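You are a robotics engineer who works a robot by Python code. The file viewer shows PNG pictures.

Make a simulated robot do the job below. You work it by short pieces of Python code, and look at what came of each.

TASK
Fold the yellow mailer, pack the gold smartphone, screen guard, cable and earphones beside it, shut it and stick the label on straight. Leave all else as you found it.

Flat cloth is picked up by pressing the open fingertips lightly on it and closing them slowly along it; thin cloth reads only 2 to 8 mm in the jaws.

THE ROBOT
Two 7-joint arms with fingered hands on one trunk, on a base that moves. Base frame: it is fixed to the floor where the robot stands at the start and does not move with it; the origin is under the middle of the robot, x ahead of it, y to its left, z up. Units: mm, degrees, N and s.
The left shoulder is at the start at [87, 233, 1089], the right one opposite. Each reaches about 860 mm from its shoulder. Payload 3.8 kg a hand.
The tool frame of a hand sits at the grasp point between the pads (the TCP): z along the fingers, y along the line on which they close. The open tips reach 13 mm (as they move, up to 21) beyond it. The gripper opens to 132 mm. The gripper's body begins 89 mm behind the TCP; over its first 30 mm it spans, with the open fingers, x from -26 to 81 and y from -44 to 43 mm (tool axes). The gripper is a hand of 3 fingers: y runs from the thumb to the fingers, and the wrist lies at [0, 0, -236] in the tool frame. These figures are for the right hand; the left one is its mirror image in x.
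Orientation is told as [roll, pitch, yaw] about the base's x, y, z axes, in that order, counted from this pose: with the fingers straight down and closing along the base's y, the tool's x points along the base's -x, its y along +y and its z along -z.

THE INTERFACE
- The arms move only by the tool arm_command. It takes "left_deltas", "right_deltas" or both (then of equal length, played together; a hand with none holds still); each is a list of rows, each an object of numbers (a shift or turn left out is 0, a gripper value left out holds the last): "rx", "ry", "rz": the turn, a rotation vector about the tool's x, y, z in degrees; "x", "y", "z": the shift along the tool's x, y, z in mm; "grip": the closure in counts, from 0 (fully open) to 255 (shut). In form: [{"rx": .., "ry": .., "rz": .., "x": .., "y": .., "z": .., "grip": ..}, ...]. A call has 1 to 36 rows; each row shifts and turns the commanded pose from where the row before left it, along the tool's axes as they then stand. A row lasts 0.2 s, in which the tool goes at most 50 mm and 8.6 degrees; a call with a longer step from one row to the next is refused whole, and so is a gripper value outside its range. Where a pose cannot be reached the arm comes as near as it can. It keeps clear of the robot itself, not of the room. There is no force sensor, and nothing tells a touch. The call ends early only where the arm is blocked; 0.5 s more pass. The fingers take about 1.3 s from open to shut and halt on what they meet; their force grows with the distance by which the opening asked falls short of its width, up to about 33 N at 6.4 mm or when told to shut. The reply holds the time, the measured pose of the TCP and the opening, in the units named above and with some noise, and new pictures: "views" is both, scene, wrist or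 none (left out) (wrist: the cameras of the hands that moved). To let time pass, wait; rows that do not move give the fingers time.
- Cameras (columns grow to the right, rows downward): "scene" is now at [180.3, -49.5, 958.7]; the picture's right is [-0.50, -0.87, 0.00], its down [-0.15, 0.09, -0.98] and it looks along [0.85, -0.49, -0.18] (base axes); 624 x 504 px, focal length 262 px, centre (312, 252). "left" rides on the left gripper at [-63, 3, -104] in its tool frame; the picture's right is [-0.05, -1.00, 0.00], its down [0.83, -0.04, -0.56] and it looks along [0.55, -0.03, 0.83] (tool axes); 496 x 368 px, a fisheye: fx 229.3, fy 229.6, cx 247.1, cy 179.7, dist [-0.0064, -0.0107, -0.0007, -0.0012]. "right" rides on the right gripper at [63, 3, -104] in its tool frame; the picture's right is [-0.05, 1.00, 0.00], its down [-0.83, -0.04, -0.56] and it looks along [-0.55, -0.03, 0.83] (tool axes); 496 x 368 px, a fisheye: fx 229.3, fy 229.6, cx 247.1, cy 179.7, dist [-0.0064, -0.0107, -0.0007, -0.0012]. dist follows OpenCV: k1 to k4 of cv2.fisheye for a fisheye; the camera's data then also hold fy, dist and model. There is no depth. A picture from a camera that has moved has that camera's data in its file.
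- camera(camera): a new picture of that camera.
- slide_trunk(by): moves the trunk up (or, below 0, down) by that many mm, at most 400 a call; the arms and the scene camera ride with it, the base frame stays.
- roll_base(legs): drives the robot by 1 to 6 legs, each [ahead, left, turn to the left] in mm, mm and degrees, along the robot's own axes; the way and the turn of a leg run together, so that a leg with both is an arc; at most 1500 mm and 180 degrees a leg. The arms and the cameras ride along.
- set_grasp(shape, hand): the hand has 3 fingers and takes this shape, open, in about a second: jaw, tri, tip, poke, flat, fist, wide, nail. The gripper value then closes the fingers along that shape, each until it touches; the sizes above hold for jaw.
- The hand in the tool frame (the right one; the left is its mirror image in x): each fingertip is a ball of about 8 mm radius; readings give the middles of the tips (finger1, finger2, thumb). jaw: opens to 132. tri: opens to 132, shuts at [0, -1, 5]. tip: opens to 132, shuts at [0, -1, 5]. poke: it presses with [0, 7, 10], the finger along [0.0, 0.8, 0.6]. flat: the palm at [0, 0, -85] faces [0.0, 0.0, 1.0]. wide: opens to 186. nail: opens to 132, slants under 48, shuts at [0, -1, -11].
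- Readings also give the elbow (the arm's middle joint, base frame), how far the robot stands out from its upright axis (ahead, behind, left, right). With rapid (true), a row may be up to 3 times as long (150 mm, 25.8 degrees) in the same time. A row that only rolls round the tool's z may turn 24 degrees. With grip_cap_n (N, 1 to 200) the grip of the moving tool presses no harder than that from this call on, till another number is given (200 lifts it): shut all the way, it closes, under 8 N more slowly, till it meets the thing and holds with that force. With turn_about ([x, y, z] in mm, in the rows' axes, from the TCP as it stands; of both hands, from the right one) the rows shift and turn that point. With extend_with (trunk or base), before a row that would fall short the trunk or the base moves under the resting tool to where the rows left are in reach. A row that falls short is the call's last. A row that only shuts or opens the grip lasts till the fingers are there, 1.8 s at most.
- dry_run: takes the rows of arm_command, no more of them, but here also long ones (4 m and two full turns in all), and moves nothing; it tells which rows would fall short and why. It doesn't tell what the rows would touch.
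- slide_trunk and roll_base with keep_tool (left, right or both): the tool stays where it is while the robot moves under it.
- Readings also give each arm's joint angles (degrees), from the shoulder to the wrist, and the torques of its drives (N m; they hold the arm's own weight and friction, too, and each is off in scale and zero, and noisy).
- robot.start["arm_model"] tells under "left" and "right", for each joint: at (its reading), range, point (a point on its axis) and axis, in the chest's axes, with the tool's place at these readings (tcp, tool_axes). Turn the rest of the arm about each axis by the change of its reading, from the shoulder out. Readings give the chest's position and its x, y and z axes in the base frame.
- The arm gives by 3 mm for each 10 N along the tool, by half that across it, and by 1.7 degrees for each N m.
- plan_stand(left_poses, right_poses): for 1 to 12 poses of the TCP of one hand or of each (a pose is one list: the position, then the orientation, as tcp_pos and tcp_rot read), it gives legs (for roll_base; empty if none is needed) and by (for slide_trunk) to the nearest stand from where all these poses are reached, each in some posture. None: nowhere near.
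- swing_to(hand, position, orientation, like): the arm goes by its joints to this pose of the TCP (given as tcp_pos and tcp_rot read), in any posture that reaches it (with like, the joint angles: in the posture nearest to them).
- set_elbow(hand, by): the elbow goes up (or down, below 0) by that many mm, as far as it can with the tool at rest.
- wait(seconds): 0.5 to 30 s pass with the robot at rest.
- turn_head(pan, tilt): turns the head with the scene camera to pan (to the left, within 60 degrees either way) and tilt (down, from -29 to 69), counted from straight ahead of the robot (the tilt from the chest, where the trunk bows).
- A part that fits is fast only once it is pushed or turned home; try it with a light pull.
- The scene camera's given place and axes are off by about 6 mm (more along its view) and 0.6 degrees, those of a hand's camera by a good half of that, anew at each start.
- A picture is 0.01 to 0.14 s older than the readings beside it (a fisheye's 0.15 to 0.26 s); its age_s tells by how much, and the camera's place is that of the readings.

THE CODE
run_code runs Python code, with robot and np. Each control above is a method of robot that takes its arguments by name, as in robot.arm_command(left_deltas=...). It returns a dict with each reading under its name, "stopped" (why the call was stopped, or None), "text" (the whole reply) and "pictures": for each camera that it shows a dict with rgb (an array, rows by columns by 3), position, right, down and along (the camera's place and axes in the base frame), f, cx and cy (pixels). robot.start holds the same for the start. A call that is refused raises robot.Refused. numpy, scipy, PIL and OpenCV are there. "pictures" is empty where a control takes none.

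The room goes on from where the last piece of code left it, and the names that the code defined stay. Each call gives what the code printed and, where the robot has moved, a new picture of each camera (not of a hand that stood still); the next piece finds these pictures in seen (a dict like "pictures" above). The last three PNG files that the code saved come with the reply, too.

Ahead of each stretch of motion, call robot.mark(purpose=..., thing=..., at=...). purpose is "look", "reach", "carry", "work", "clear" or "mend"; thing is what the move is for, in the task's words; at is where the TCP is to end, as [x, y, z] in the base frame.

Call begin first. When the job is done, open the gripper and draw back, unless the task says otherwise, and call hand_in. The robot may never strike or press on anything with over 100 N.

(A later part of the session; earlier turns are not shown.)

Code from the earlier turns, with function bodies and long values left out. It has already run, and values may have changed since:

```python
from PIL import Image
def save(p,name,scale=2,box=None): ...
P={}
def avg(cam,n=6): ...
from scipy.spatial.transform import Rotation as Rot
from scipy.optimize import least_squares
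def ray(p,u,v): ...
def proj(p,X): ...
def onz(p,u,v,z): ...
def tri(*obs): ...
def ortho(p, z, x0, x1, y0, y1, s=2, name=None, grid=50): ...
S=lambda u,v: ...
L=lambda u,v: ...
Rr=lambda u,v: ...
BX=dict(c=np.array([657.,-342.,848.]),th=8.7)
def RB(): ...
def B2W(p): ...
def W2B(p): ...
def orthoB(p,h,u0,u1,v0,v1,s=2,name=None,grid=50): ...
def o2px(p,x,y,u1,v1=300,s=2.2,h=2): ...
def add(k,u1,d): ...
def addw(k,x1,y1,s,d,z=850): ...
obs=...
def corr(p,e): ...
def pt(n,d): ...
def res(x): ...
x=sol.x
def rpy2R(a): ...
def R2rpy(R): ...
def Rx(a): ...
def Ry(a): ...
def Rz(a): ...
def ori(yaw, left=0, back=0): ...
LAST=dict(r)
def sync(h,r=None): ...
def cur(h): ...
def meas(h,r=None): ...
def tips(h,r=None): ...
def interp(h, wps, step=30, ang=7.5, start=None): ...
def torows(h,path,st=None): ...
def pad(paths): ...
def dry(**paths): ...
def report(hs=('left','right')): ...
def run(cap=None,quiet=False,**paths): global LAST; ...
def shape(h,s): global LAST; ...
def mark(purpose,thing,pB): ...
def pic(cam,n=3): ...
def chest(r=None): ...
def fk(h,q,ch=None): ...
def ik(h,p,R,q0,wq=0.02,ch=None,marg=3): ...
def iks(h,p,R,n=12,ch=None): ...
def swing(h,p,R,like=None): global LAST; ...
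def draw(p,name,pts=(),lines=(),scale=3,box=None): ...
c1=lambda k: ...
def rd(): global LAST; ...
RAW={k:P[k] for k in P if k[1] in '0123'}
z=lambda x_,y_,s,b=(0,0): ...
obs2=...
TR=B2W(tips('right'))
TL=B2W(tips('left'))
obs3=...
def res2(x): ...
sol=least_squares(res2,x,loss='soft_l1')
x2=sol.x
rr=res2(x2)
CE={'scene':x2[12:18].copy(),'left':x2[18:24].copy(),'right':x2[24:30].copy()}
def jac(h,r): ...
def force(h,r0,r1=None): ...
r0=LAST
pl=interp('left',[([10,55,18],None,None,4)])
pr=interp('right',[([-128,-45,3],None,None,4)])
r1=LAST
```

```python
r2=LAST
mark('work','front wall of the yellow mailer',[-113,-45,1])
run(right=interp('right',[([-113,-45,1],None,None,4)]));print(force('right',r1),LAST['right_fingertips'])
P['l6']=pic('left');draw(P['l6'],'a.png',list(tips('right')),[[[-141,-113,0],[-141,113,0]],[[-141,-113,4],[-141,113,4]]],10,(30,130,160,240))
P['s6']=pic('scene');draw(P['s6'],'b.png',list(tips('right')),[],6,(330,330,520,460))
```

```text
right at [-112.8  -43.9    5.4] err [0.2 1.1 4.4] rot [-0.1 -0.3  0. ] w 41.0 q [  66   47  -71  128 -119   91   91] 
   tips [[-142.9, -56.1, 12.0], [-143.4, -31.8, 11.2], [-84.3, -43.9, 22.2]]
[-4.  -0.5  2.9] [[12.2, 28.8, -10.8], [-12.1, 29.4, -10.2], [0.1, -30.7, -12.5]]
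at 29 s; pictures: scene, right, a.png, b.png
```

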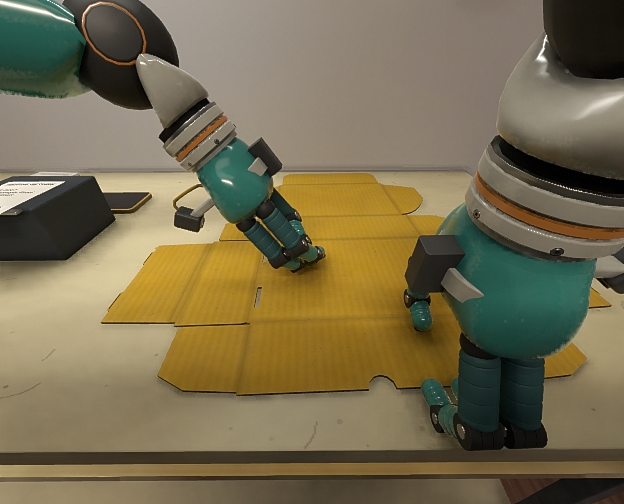

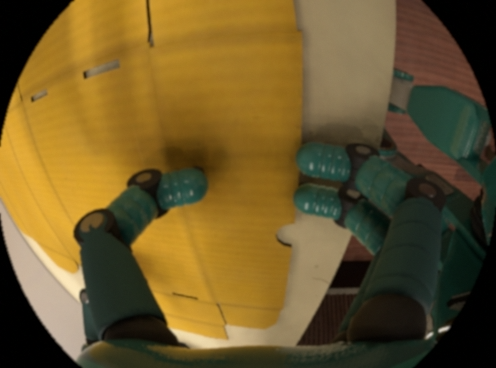

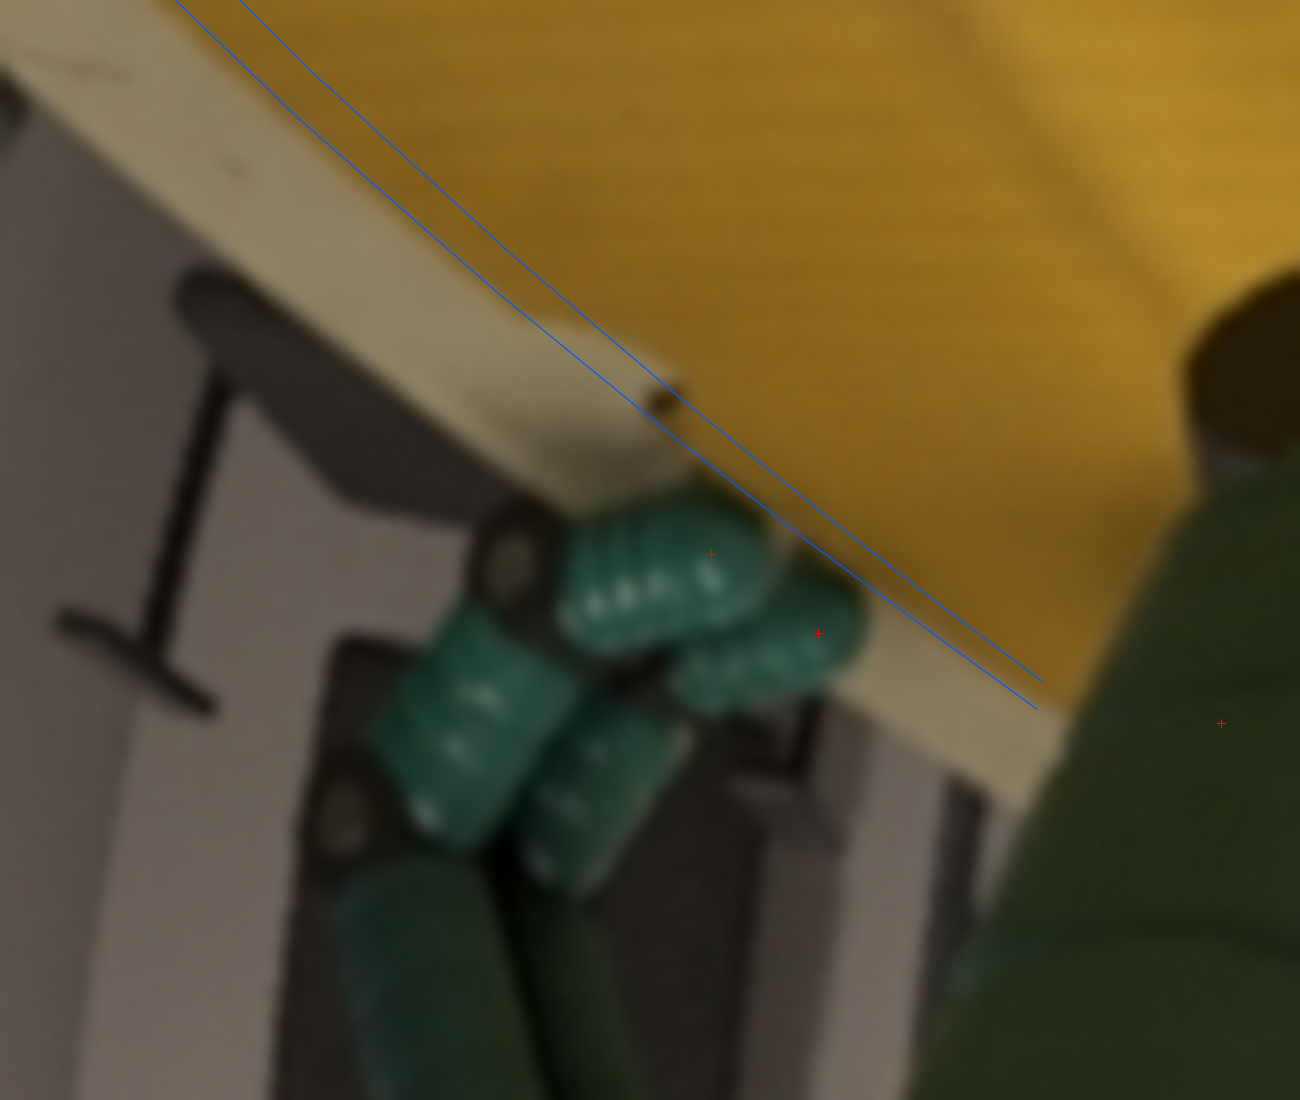

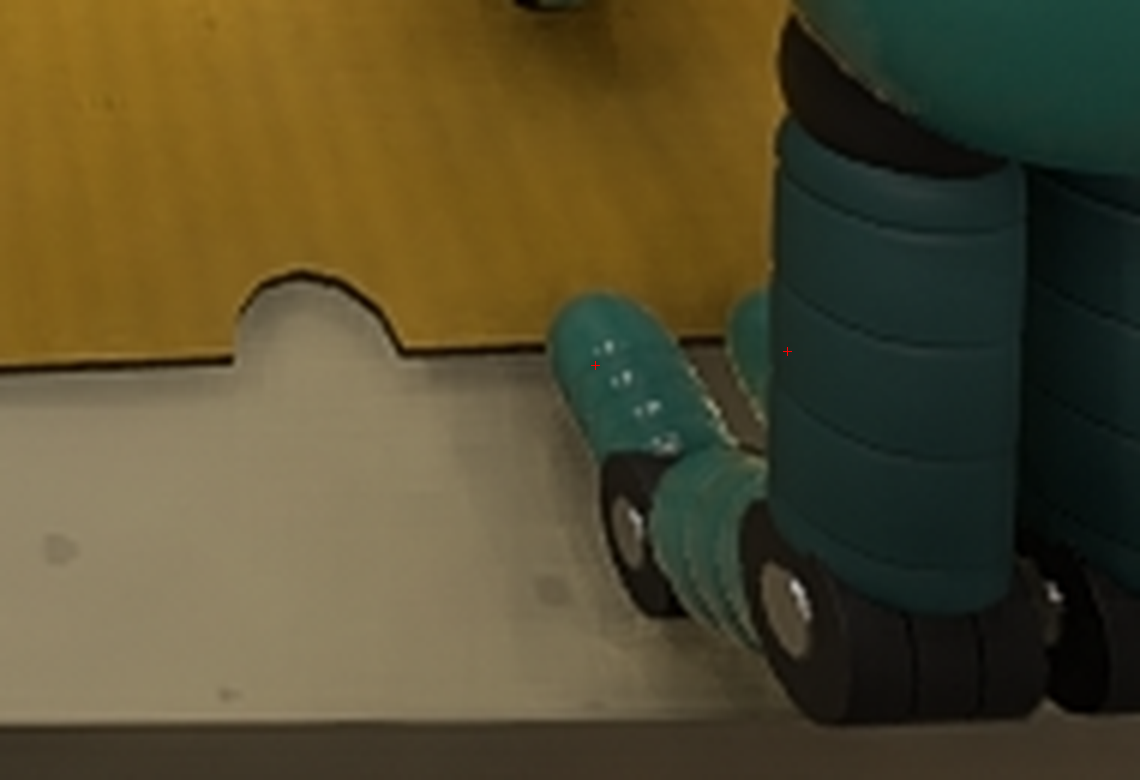

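```python
run(right=interp('right',[([-112.5,-45,8],None,None,2),([-110.5,-45,16],None,None,2),([-106,-45,26],None,None,2)]));print(force('right',r1),LAST['right_fingertips'])
P['l6']=pic('left');draw(P['l6'],'a.png',list(tips('right')),[[[-141,-113,0],[-141,113,0]],[[-141,-113,4],[-141,113,4]]],8,(0,60,160,260))
```

```text
right at [-106.2  -45.6   26.9] err [-0.2 -0.6  0.9] rot [-0.1 -0.4  0. ] w 40.6 q [  69   48  -70  128 -115   92   90] 
   tips [[-135.7, -57.9, 34.1], [-137.5, -34.0, 34.4], [-77.7, -45.6, 43.8]]
[-0.6 -0.3  0.2] [[12.3, 28.1, -11.4], [-11.6, 29.8, -12.0], [0.1, -30.7, -12.5]]
at 35 s; pictures: scene, right, a.png
```

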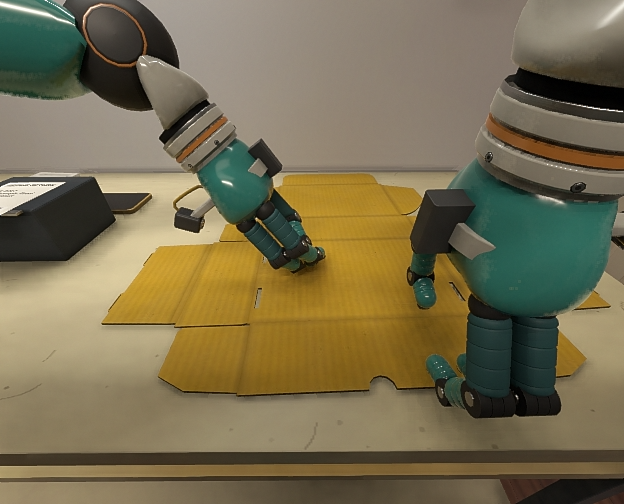

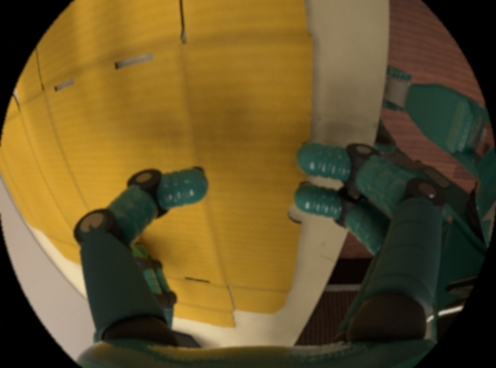

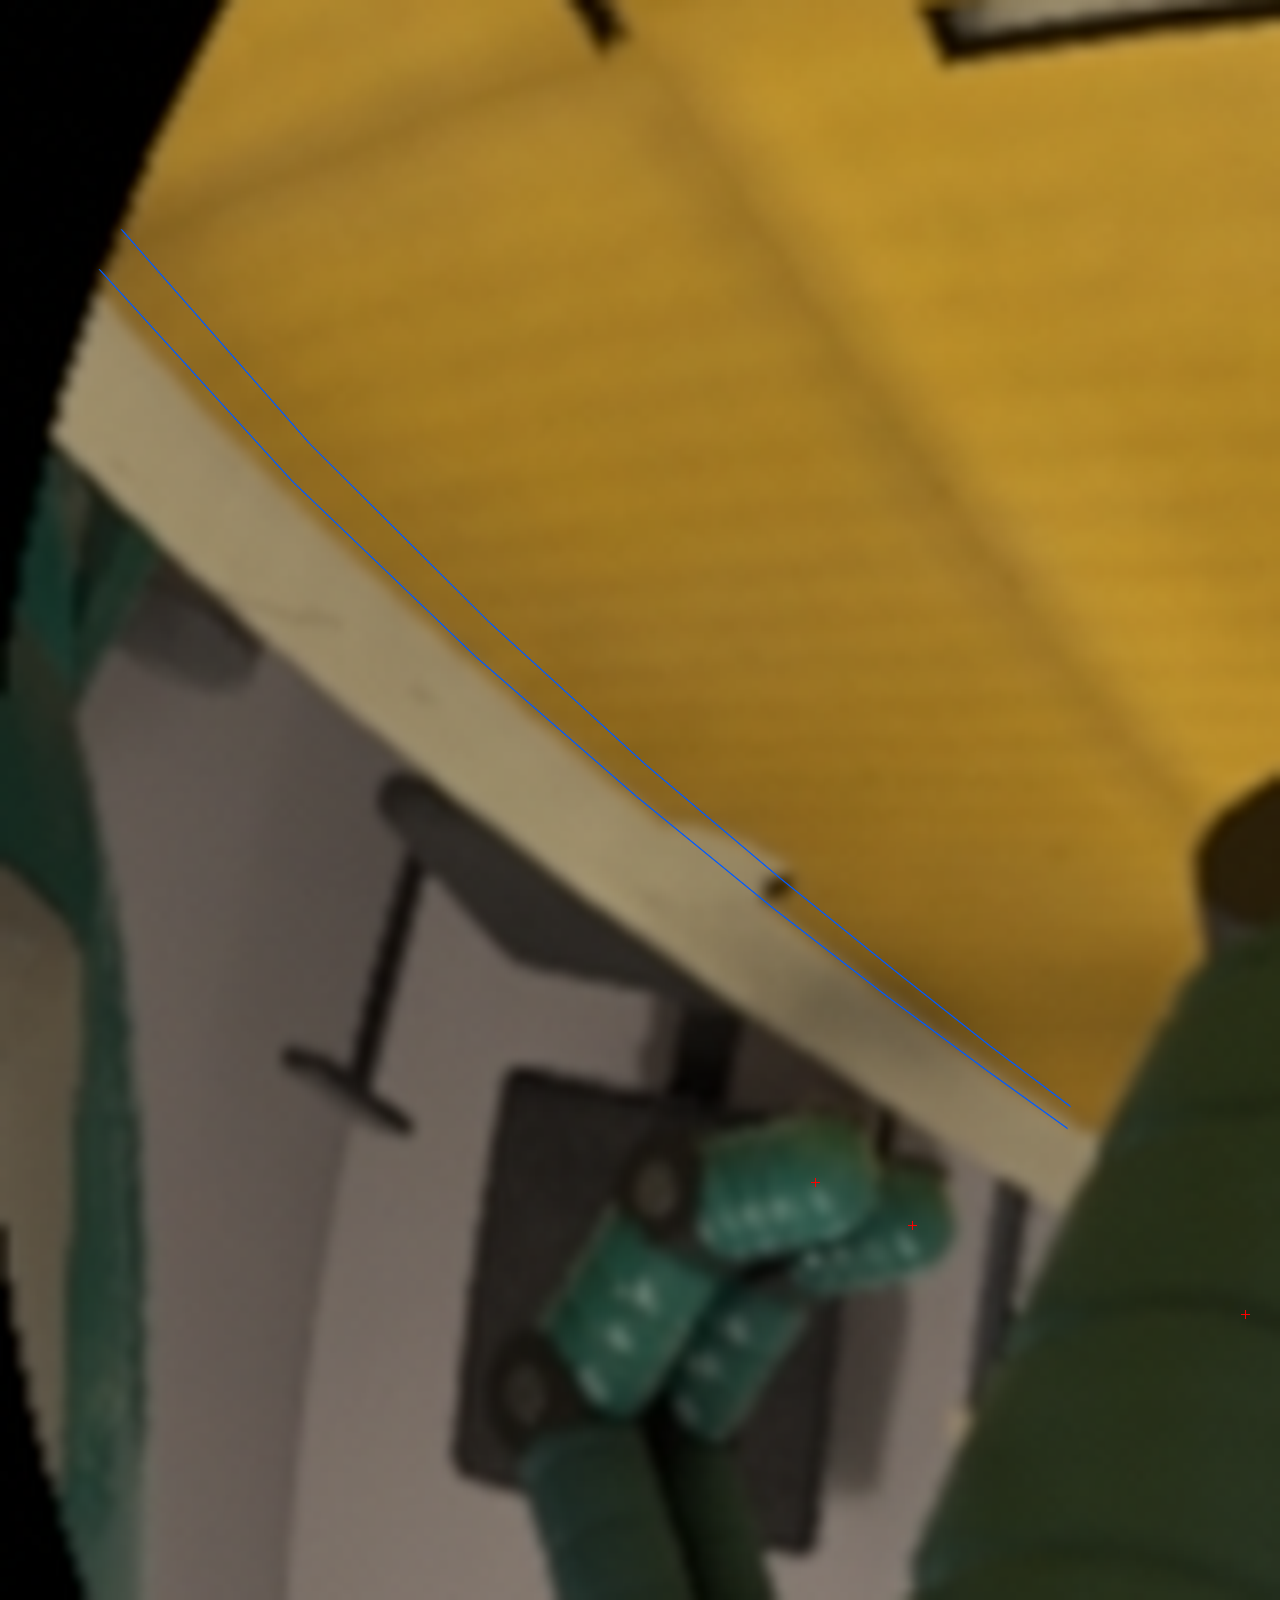

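```python
P['r6']=pic('right',8);P['l6']=pic('left',8)
def crop(p,box,s): return np.array(Image.fromarray(p['rgb']).crop(box).resize(((box[2]-box[0])*s,(box[3]-box[1])*s),Image.BICUBIC))
g=lambda im,gm=0.6:(255*(im/255.)**gm).astype('uint8')
Image.fromarray(np.hstack([g(crop(P['s0'],(150,40,200,100),12)),g(crop(P['s2'],(335,55,385,115),12))])).save('a.png')
Image.fromarray(np.hstack([g(crop(P['r6'],(130,150,220,220),9)),g(crop(P['l6'],(60,180,150,250),9))])).save('b.png')
p,R=meas('right')
def intool(pc,uv,xplane,p=p,R=R):
    o,d=ray(pc,*uv);o=R.T@(W2B(o)-p);d=R.T@RB().T@d;return o+d*(xplane-o[0])/d[0]
for n,uv,xp in[('f1 dip',z(1212,160,4,(60,110)),21),('f1 pip',z(1470,318,4,(60,110)),22),('f1 ball',z(1012,195,4,(60,110)),12),('th dip',z(335,272,4,(60,110)),9),('th pip',z(128,450,4,(60,110)),10),('th ball',z(527,302,4,(60,110)),0),('th nail',z(572,238,4,(60,110)),3)]:
    print(n,intool(P['r6'],uv,xp))
```

```text
f1 dip [ 21.   47.  -21.3]
f1 pip [ 22.   60.4 -52.5]
f1 ball [ 12.   27.3 -11.8]
th dip [  9.  -52.9 -16.6]
th pip [ 10.  -65.  -49.1]
th ball [  0.  -31.  -11.6]
th nail [  3.  -26.4  -1.8]
at 42 s; pictures: a.png, b.png
```

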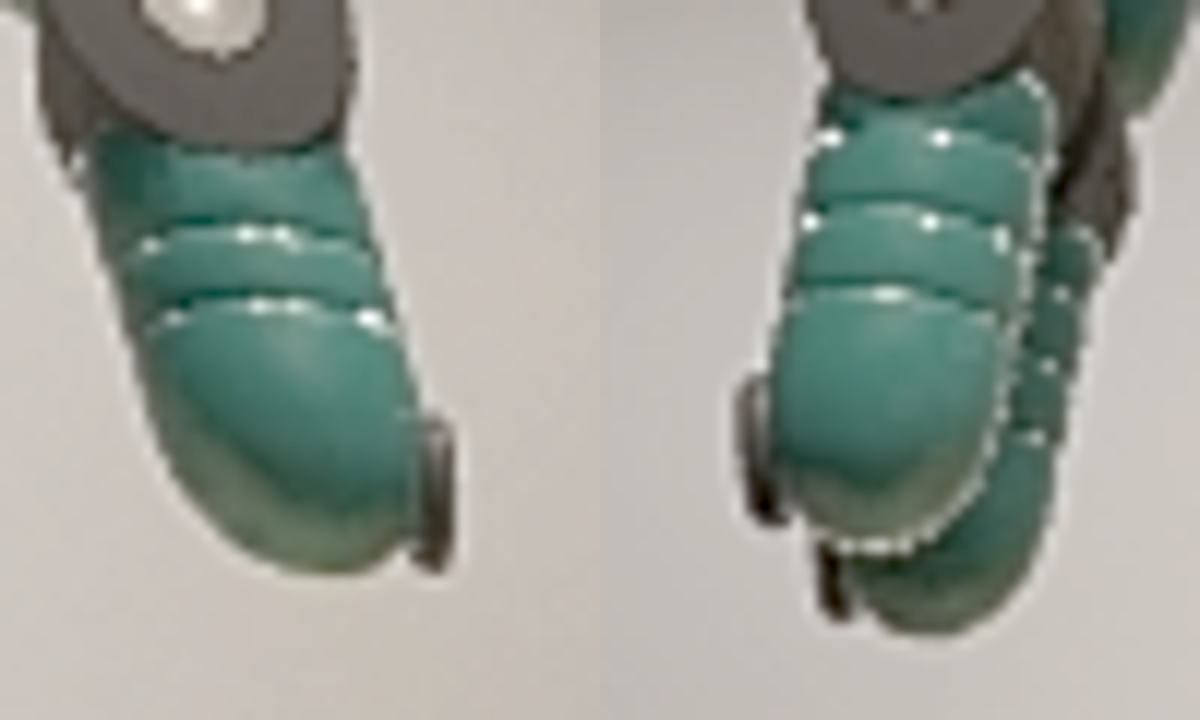

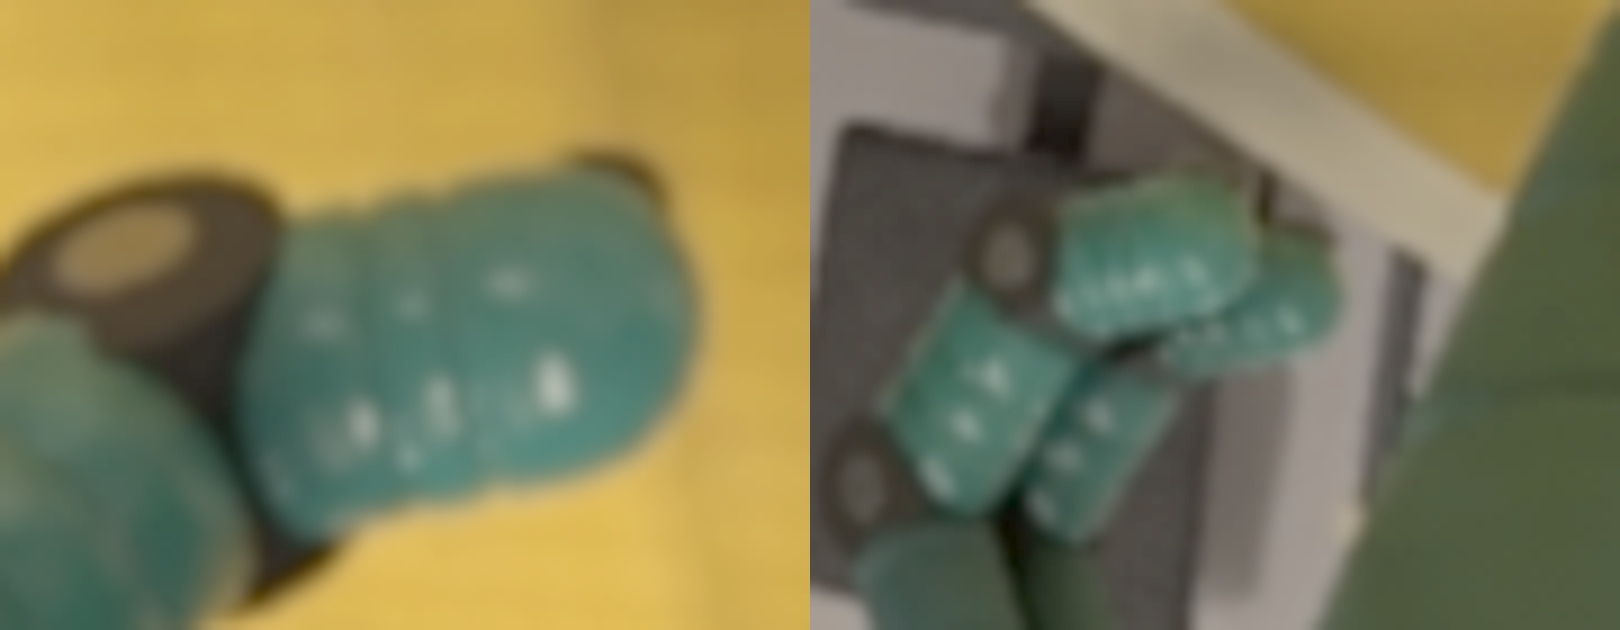

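```python
BX['c']=np.array([658.2,-350.1,849.3]);BX['th']=8.92   # w=0 is the table top
T0=2.0
def H(R=np.eye(3),t=(0,0,0)):
    M=np.eye(4);M[:3,:3]=R;M[:3,3]=t;return M
def hinge(px,py,out,a):  # child frame: x outward, y along the crease, z the inner face
    return H(Rz(out),(px,py,0))@H(Ry(-a))
A0=dict(u=0,v=0,th=0,w=0,roll=0,pitch=0,f=0,b=0,lid=0,tuck=0,efL=0,efR=0,ebL=0,ebR=0,oL=0,oR=0,sL=0,sR=0,iL=0,iR=0,dL=0,dR=0)
def model(A):
    F={};PO={}
    F['base']=H(Rz(A['th'])@Rx(A['roll'])@Ry(A['pitch']),(A['u'],A['v'],T0+A['w']));PO['base']=[(-71.5,-115.5),(71.5,-115.5),(71.5,115.5),(-71.5,115.5)]
    F['f']=F['base']@hinge(-71.5,0,180,A['f']);PO['f']=[(0,-113.3),(69.7,-113.3),(69.7,-11),(59,0),(69.7,11),(69.7,113.3),(0,113.3)]
    F['b']=F['base']@hinge(71.5,0,0,A['b']);PO['b']=[(0,-113.3),(69.7,-113.3),(69.7,113.3),(0,113.3)]
    F['lid']=F['b']@hinge(69.7,0,0,A['lid']);PO['lid']=[(0,-105.5),(140,-105.5),(140,105.5),(0,105.5)]
    F['tuck']=F['lid']@hinge(140,0,0,A['tuck']);PO['tuck']=[(0,-100),(50,-100),(62,-90),(62,90),(50,100),(0,100)]
    for s,n in((1,'L'),(-1,'R')):
        F['ef'+n]=F['f']@hinge(0,-s*113.3,-s*90,A['ef'+n]);PO['ef'+n]=[(x_,s*y_) for x_,y_ in[(0,3.5),(67.5,3.5),(67.5,51),(42,65),(0,68)]]
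        F['eb'+n]=F['b']@hinge(0,s*113.3,s*90,A['eb'+n]);PO['eb'+n]=[(x_,-s*y_) for x_,y_ in[(0,3.5),(67.5,3.5),(67.5,51),(42,65),(0,68)]]
        F['o'+n]=F['base']@hinge(0,s*115.5,s*90,A['o'+n]);PO['o'+n]=[(0,-72),(70.5,-72),(70.5,72),(0,72)]
        F['s'+n]=F['o'+n]@hinge(70.5,0,0,A['s'+n]);PO['s'+n]=[(0,-69),(7.5,-69),(7.5,69),(0,69)]
        F['i'+n]=F['s'+n]@hinge(7.5,0,0,A['i'+n]);PO['i'+n]=[(0,-68.5),(66.7,-66.4),(66.7,-52),(69.7,-50),(69.7,-26),(66.7,-24),(66.7,24),(69.7,26),(69.7,50),(66.7,52),(66.7,66.4),(0,68.5)]
        F['d'+n]=F['lid']@hinge(0,s*105.5,s*90,A['d'+n]);PO['d'+n]=[(x_,-s*y_) for x_,y_ in[(0,1),(14,4),(30,16),(45,35),(60,61),(60,113),(0,131)]]
    out={}
    for k in F:
        q=np.array([(a,b,0,1) for a,b in PO[k]+[PO[k][0]]],float);out[k]=(q@F[k].T)[:,:3]
    for i,(a,b) in enumerate([(-38,109.7),(38,109.7),(-38,-109.7),(38,-109.7)]):
        q=np.array([(a+da,b+db,0,1) for da,db in[(-14,-2.5),(14,-2.5),(14,2.5),(-14,2.5),(-14,-2.5)]]);out['slot%d'%i]=(q@F['base'].T)[:,:3]
    return out,F
def over(p,name,A,scale=2,box=None,extra=(),only=None):
    m=model(A)[0];draw(p,name,list(tips('left'))+list(tips('right')),[v for k,v in m.items() if only is None or k in only]+list(extra),scale,box)
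def fit(A,keys,ob):
    # ob: (picture,panel,(x,y) on the panel,pixel)
    def f(x):
        B=dict(A);B.update(zip(keys,x));F=model(B)[1]
        return np.concatenate([proj(p,B2W((F[k]@[a[0],a[1],0,1])[:3]))-uv for p,k,a,uv in ob]+[1e-3*(x-[A[k] for k in keys])])
    s=least_squares(f,[float(A[k]) for k in keys],loss='soft_l1');B=dict(A);B.update(zip(keys,s.x))
    print({k:round(float(B[k]),1) for k in keys},'res',s.fun[:2*len(ob)].round(1));return B
P['s7']=pic('scene')
A=dict(A0,u=3,v=0,th=0.7)
over(P['s7'],'a.png',A,2.5,(80,150,624,504))
print([W2B(onz(P['s7'],u_,v_,849.3)) for u_,v_ in[(20,453.5),(312,452.5),(600,451.5)]])
```

```text
[array([-171.2,  248.3,    0. ]), array([-176.4,   55.3,    0. ]), array([-181.6, -135.2,    0. ])]
at 45 s; pictures: a.png
```

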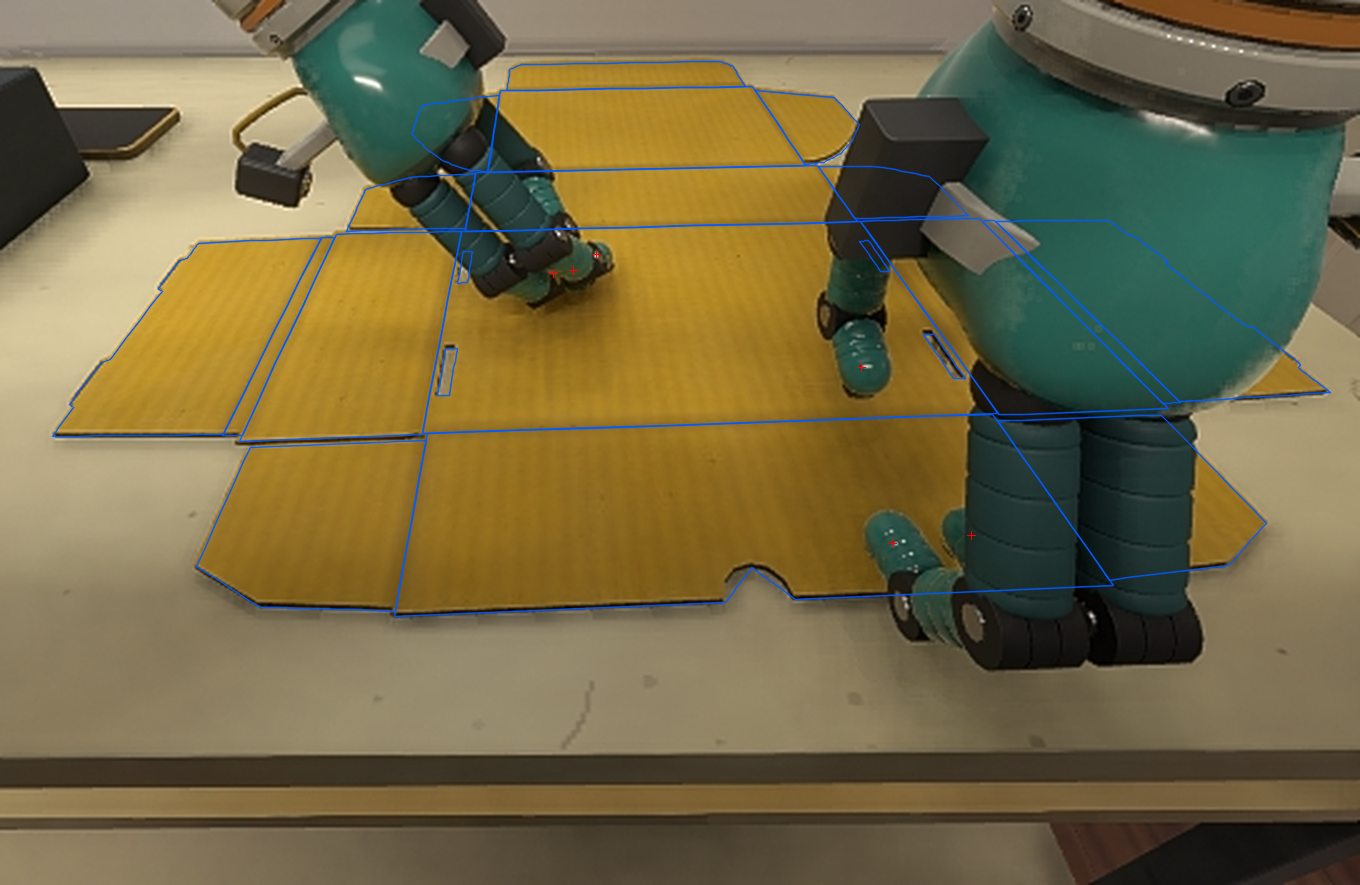

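```python
mark('mend','slide the yellow mailer to overhang the table edge',[-40,55,16])
pL=cur('left')[0];print(pL)
pl=interp('left',[(pL+[-51,0,-0.5],None,None,8)])
pr=interp('right',[([-158,-45,24],ori(90,0,12),118,8)])
d=dry(left=pl,right=pr)
if not any('short' in k for k in d):
    run(left=pl,right=pr);print(LAST['right_fingertips'],force('left',r0))
    P['s7']=pic('scene');A=dict(A0,u=-47,v=0,th=0.7);over(P['s7'],'a.png',A,2.5,(40,150,624,504))
```

```text
[ 9.1 54.4 16. ]
every row is in reach
left fingertips at the last pose, as now bent (base frame): [[613.0, -292.0, 859.0], [613.0, -313.0, 871.0], [606.0, -303.0, 866.0]]
right fingertips at the last pose, as now bent (base frame): [[482.0, -435.0, 879.0], [478.0, -412.0, 879.0], [536.0, -415.0, 892.0]]
left at [-39.1  54.4  19.3] err [ 2.8 -0.   3.8] rot [-0.1 -0.6 -0.1] w 0.1 q [ 71  50 -76 109 -96  46  71] 
   tips [[-32.3, 64.4, 12.6], [-35.8, 43.2, 24.6], [-39.5, 54.2, 19.1]]
right at [-157.9  -44.3   25.7] err [0.1 0.7 1.7] rot [-0.1 -0.5 -0.2] w 70.4 q [  66   46  -72  140 -123   97  102] 
   tips [[-199.0, -55.7, 12.2], [-199.6, -32.0, 10.8], [-113.0, -44.4, 32.0]]
[[11.6, 43.0, 4.3], [-12.1, 44.0, 5.5], [0.0, -45.2, 3.6]] [2.8 0.3 8.2]
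at 48 s; pictures: scene, right, left, a.png
```

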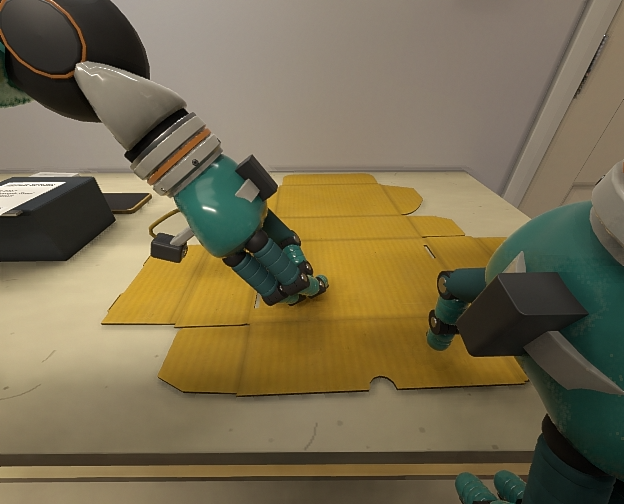

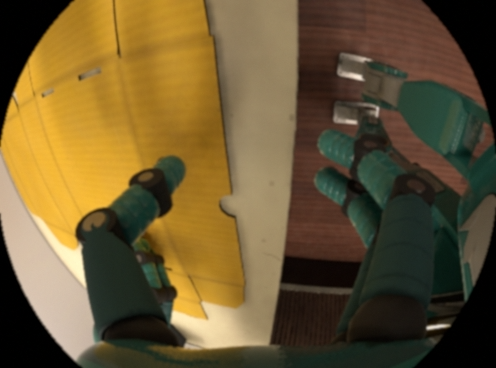

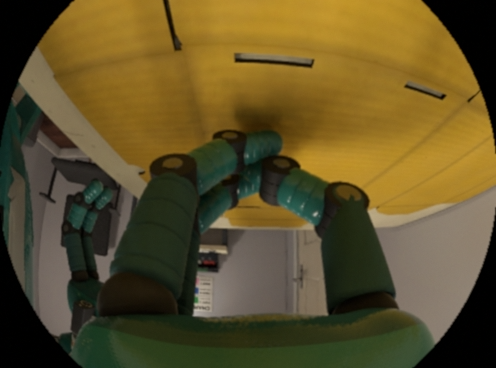

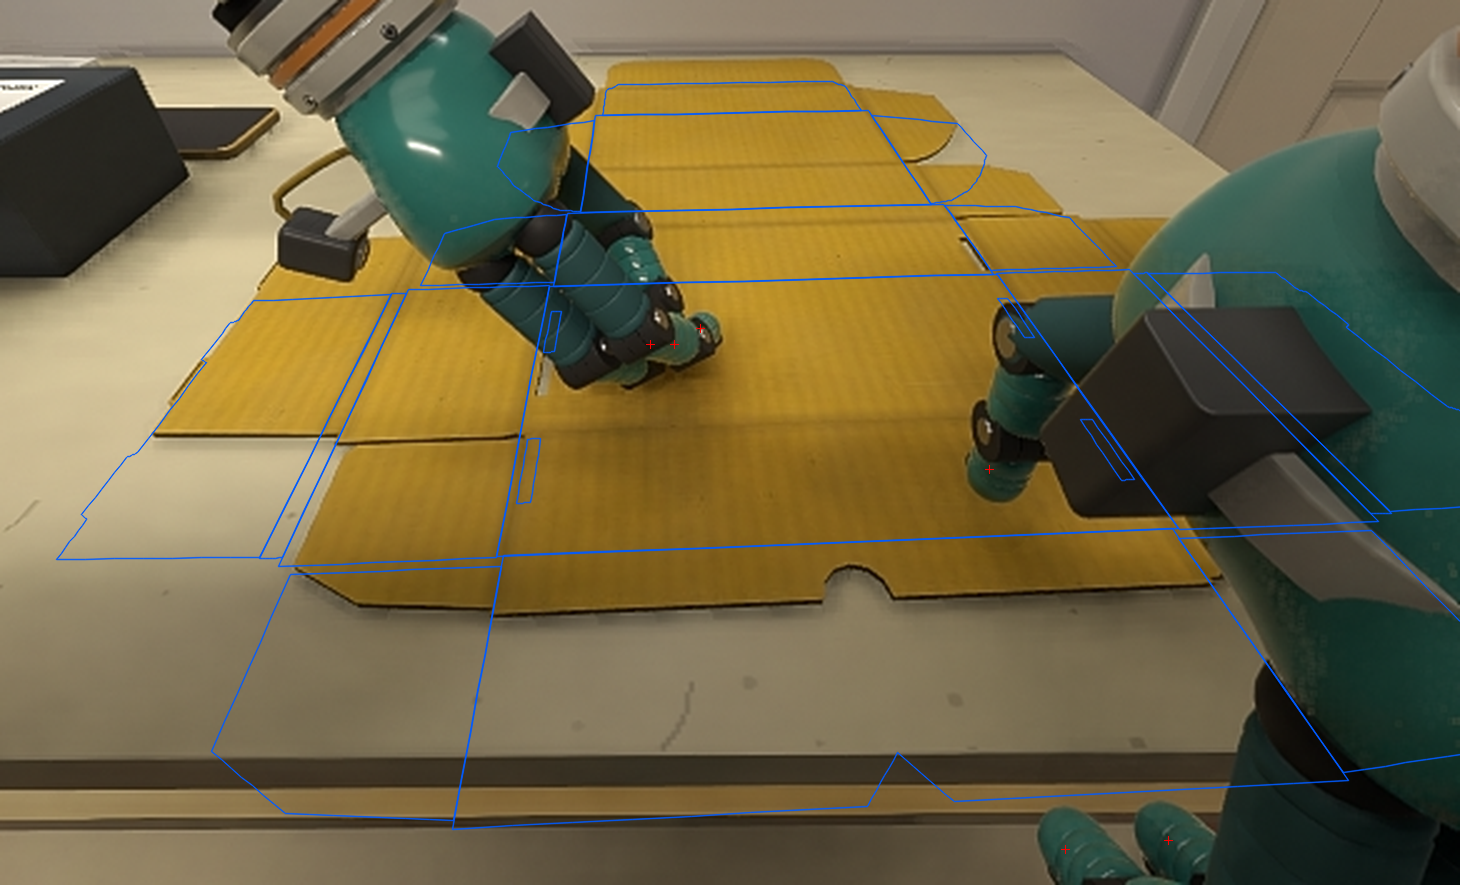

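```python
mark('mend','press the yellow mailer with the pads',[55,45,11])
pl=interp('left',[([-25,54,36],ori(90,30),255,2),([55,45,32],ori(90,0),0,8),([55,45,22],None,0,3),([55,45,11],None,0,3)])
d=dry(left=pl)
if not any('short' in k for k in d):
    run(left=pl[:13]);r0=LAST
    run(left=pl[13:]);print(force('left',r0),LAST['left_fingertips'])
```

```text
every row is in reach
left fingertips at the last pose, as now bent (base frame): [[710.0, -284.0, 861.0], [710.0, -308.0, 859.0], [704.0, -297.0, 861.0]]
left at [54.7 44.3 24.2] err [-0.3 -0.7  2.2] rot [ 0.  -0.2  0.2] w 131.8 q [ 91  25 -84  72 -90  78  67] 
   tips [[-19.6, 55.7, 17.8], [-17.3, 31.9, 18.0], [130.4, 45.2, 20.7]]
left at [56.  46.1 14.7] err [1.  1.1 3.7] rot [-0.1 -0.1  0.2] w 131.8 q [ 90  24 -84  71 -90  77  67] 
   tips [[-19.4, 58.0, 10.1], [-18.2, 33.9, 10.2], [131.7, 46.9, 11.0]]
[-0.2  0.8  7.8] [[-12.2, 75.4, 4.4], [11.9, 74.3, 4.4], [-0.6, -75.7, 3.8]]
at 53 s; pictures: scene, left
```

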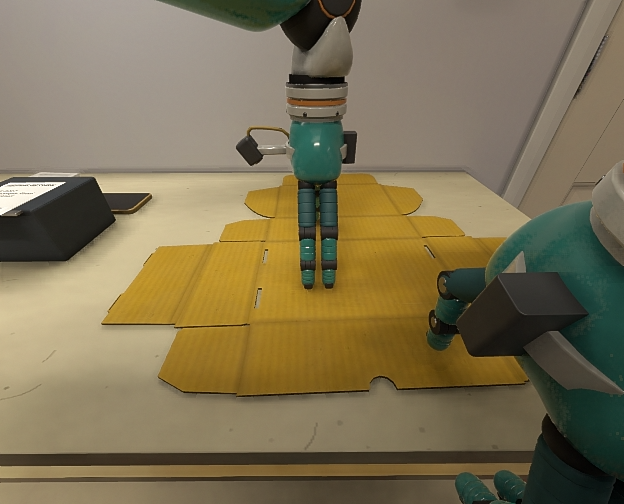

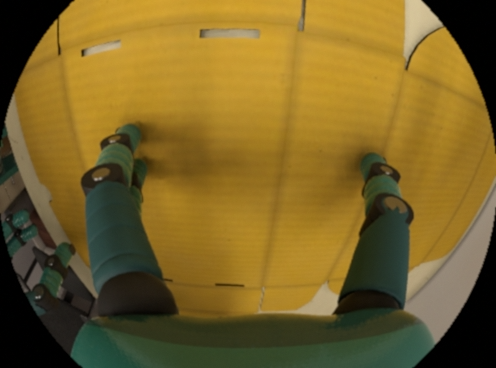

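```python
mark('work','slide the yellow mailer to overhang the table edge',[2,45,11])
run(left=interp('left',[([2,45,11],None,None,8)]));print(force('left',r0),LAST['left_fingertips'])
P['s7']=pic('scene');A=dict(A0,u=-47,v=0,th=0.7);over(P['s7'],'a.png',A,2.5,(40,150,624,504))
```

```text
left at [ 3.8 45.1 15.4] err [1.8 0.1 4.4] rot [-0.2 -0.1  0.4] w 131.2 q [ 91  28 -86  85 -92  75  78] 
   tips [[-69.8, 56.2, 10.0], [-71.2, 32.3, 10.5], [78.3, 46.4, 11.5]]
[2.3 1.6 7.9] [[-11.7, 73.6, 5.2], [12.2, 75.1, 4.8], [-0.9, -74.5, 4.0]]
at 55 s; pictures: scene, left, a.png
```

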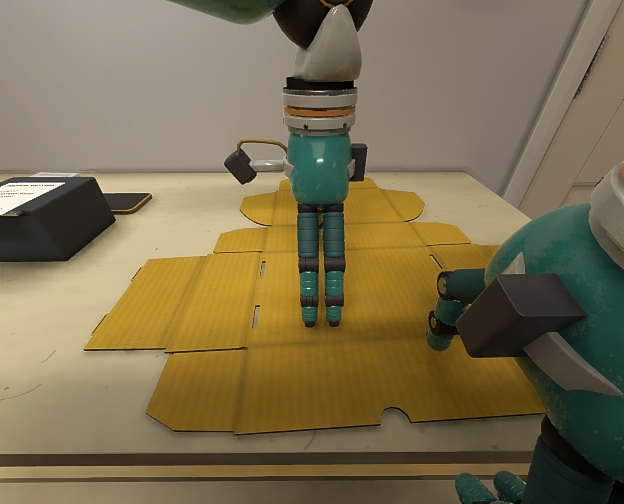

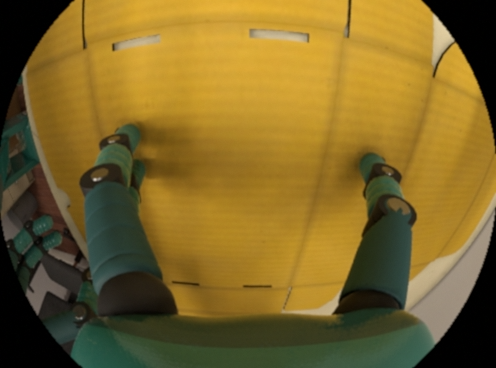

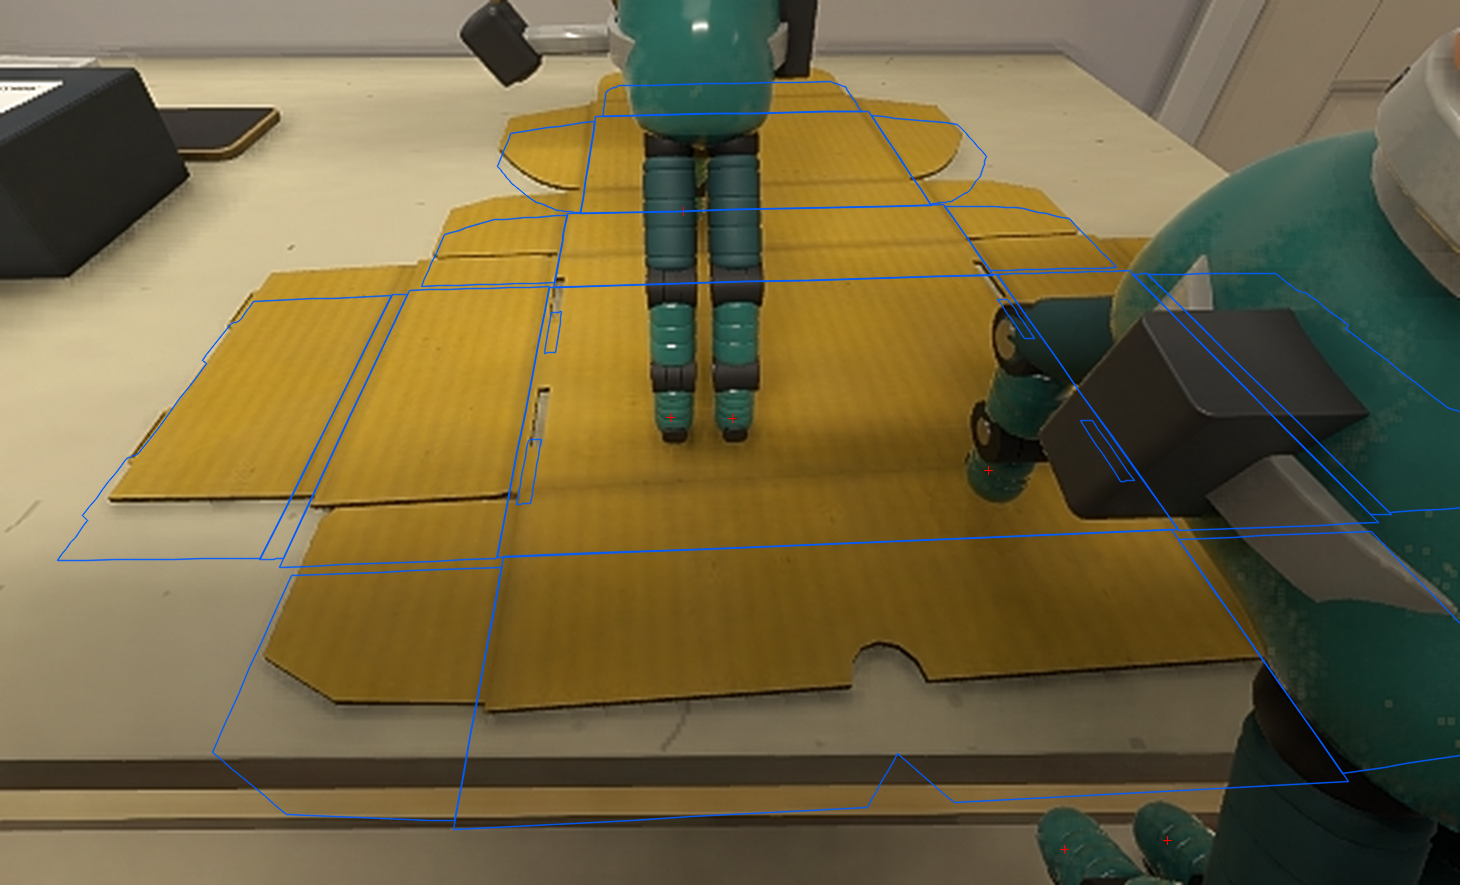

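```python
mark('mend','press the yellow mailer with the pads',[52,40,-8])
run(left=interp('left',[([12,45,24],None,None,2)]),quiet=True)
shape('left','wide');print(LAST['left_fingertips'],LAST['left_width']);r0=LAST
zt=np.array(LAST['left_fingertips'])[:,2].mean();print(zt)
run(left=interp('left',[([52,42,22+zt],None,0,3),([52,42,10+zt-5],None,0,3)]));print(force('left',r0),LAST['left_fingertips'])
```

```text
[[-12.3, 100.9, -11.8], [11.9, 102.8, -12.2], [0.1, -100.8, -14.5]] 185.6
-12.833333333333334
left at [53.1 41.2 -4.8] err [ 1.1 -0.8  3. ] rot [-0.1  0.2  0.2] w 185.7 q [ 89  23 -86  70 -90  75  67] 
   tips [[-49.8, 52.7, 9.2], [-49.5, 29.3, 9.6], [154.3, 41.1, 10.3]]
[0.9 0.1 3.5] [[-11.8, 102.9, -13.7], [11.6, 102.7, -14.0], [0.4, -101.1, -15.5]]
at 59 s; pictures: scene, left
```

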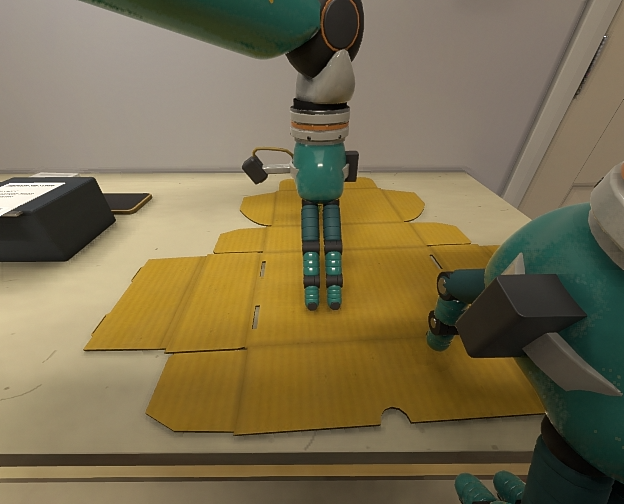

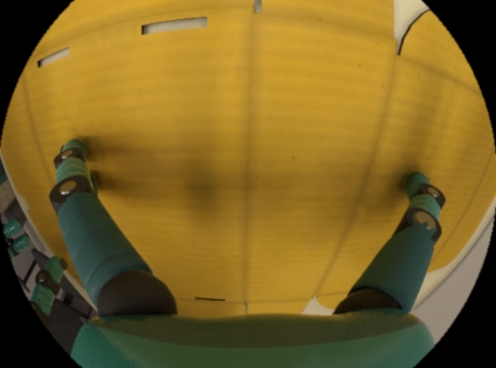

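```python
mark('work','slide the yellow mailer to overhang the table edge',[22,40,-12])
run(left=interp('left',[([52,42,-12.5],None,0,1),([22,40,-12.5],ori(88.5),0,6)]));print(force('left',r0),LAST['left_fingertips'])
P['s7']=pic('scene');A=dict(A0,u=-47,v=0,th=0);over(P['s7'],'a.png',A,2.5,(40,150,624,504))
```

```text
left at [24.2 39.9 -3.9] err [ 2.2 -0.1  8.6] rot [-0.2  0.6  0.1] w 185.4 q [ 89  24 -87  77 -91  75  71] 
   tips [[-77.5, 54.6, 9.6], [-77.9, 30.3, 10.2], [127.3, 37.3, 11.3]]
[ 3.2  0.6 13.9] [[-12.1, 102.2, -12.5], [12.2, 102.0, -13.0], [0.1, -103.0, -16.3]]
at 60 s; pictures: scene, left, a.png
```

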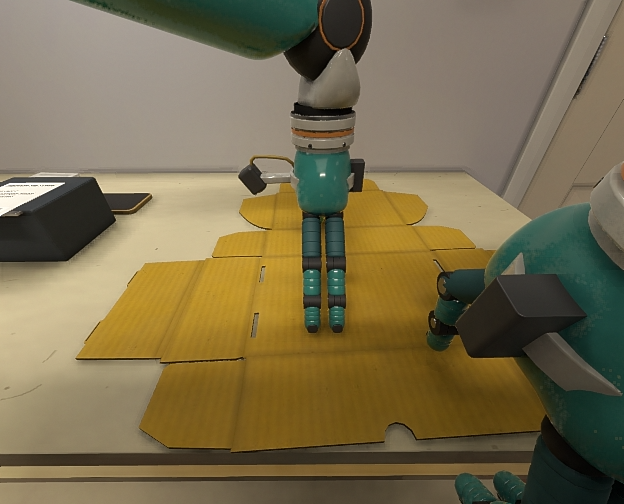

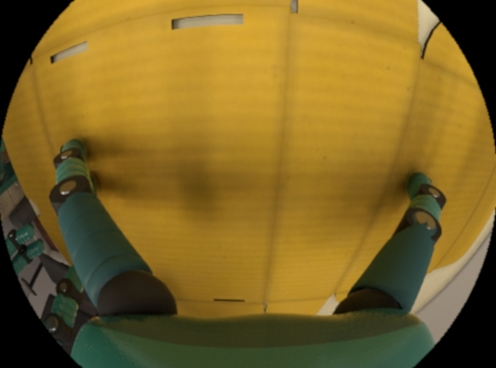

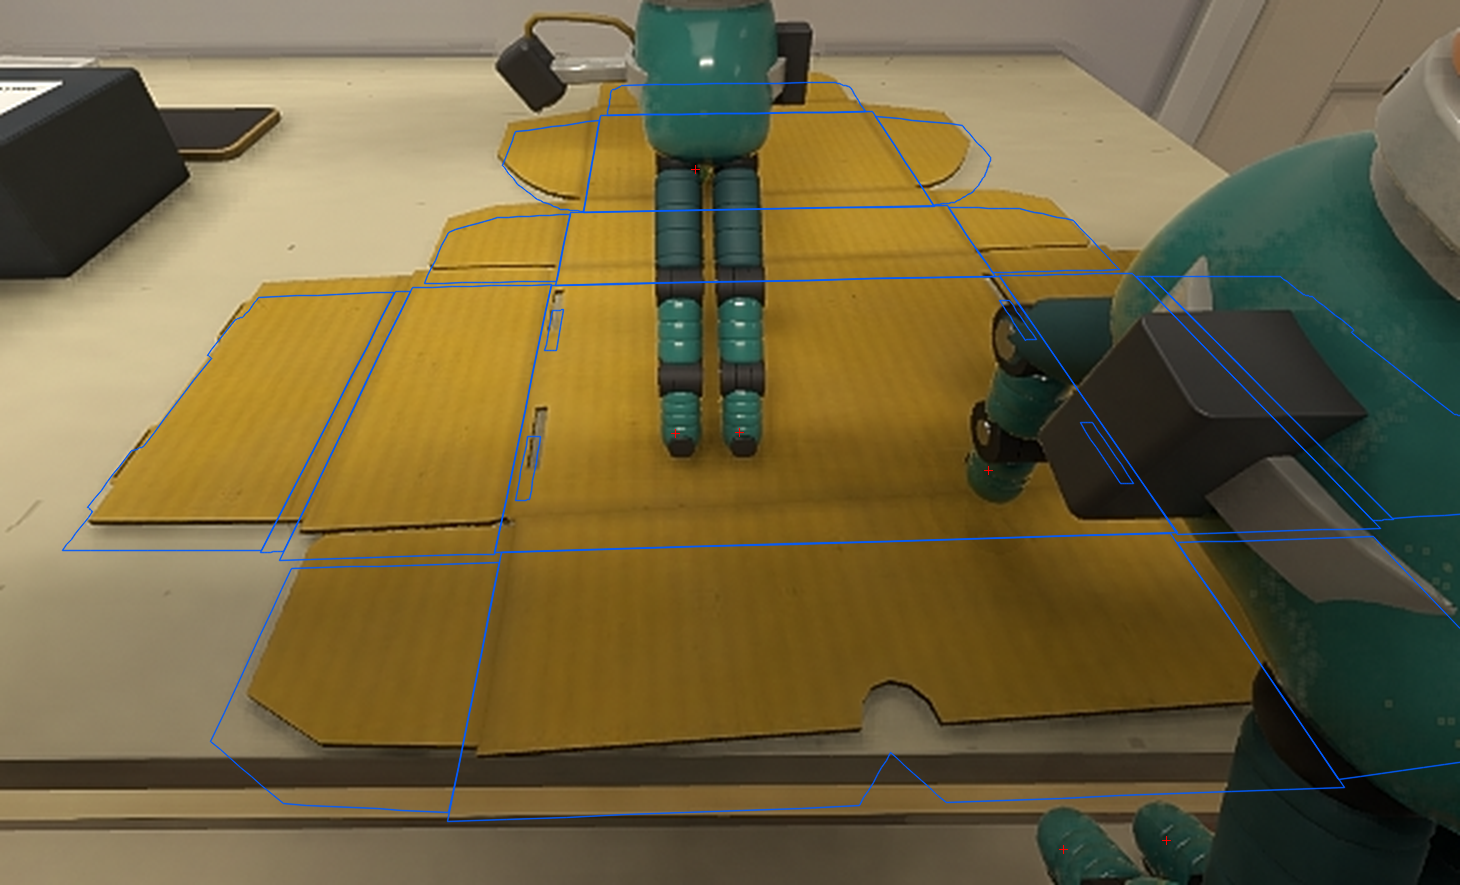

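```python
b=(40,150);p=P['s7']
A=fit(A,['u','v','th'],[(p,'iL',(66.7,66.4),z(90,520,2.5,b)),(p,'iL',(66.7,-66.4),z(261,283,2.5,b)),(p,'f',(69.7,-113.3),z(478,753,2.5,b)),(p,'f',(69.7,-11),z(861,728,2.5,b)),(p,'f',(69.7,11),z(942,722,2.5,b)),(p,'ebR',(67.5,3.5),z(1089,244,2.5,b))])
m,F=model(A);print(m['iR'],m['f'])
```

```text
{'u': -30.0, 'v': -0.5, 'th': 1.7} res [-0.2  1.7  1.4  1.   0.1  0.2 -0.2 -0.6 -0.8 -0.4  1.7  0.4]
[[ -92.8 -196.     2. ]
 [ -88.7 -262.6    2. ]
 [ -74.3 -262.2    2. ]
 [ -72.2 -265.1    2. ]
 [ -48.3 -264.4    2. ]
 [ -46.3 -261.3    2. ]
 [   1.6 -259.9    2. ]
 [   3.7 -262.9    2. ]
 [  27.7 -262.2    2. ]
 [  29.6 -259.1    2. ]
 [  44.  -258.7    2. ]
 [  44.2 -191.9    2. ]
 [ -92.8 -196.     2. ]] [[-104.8  110.6    2. ]
 [-174.5  108.6    2. ]
 [-171.5    6.3    2. ]
 [-160.4   -4.4    2. ]
 [-170.8  -15.7    2. ]
 [-167.8 -117.9    2. ]
 [ -98.1 -115.9    2. ]
 [-104.8  110.6    2. ]]
at 60 s; pictures: none, as the robot has not moved
```

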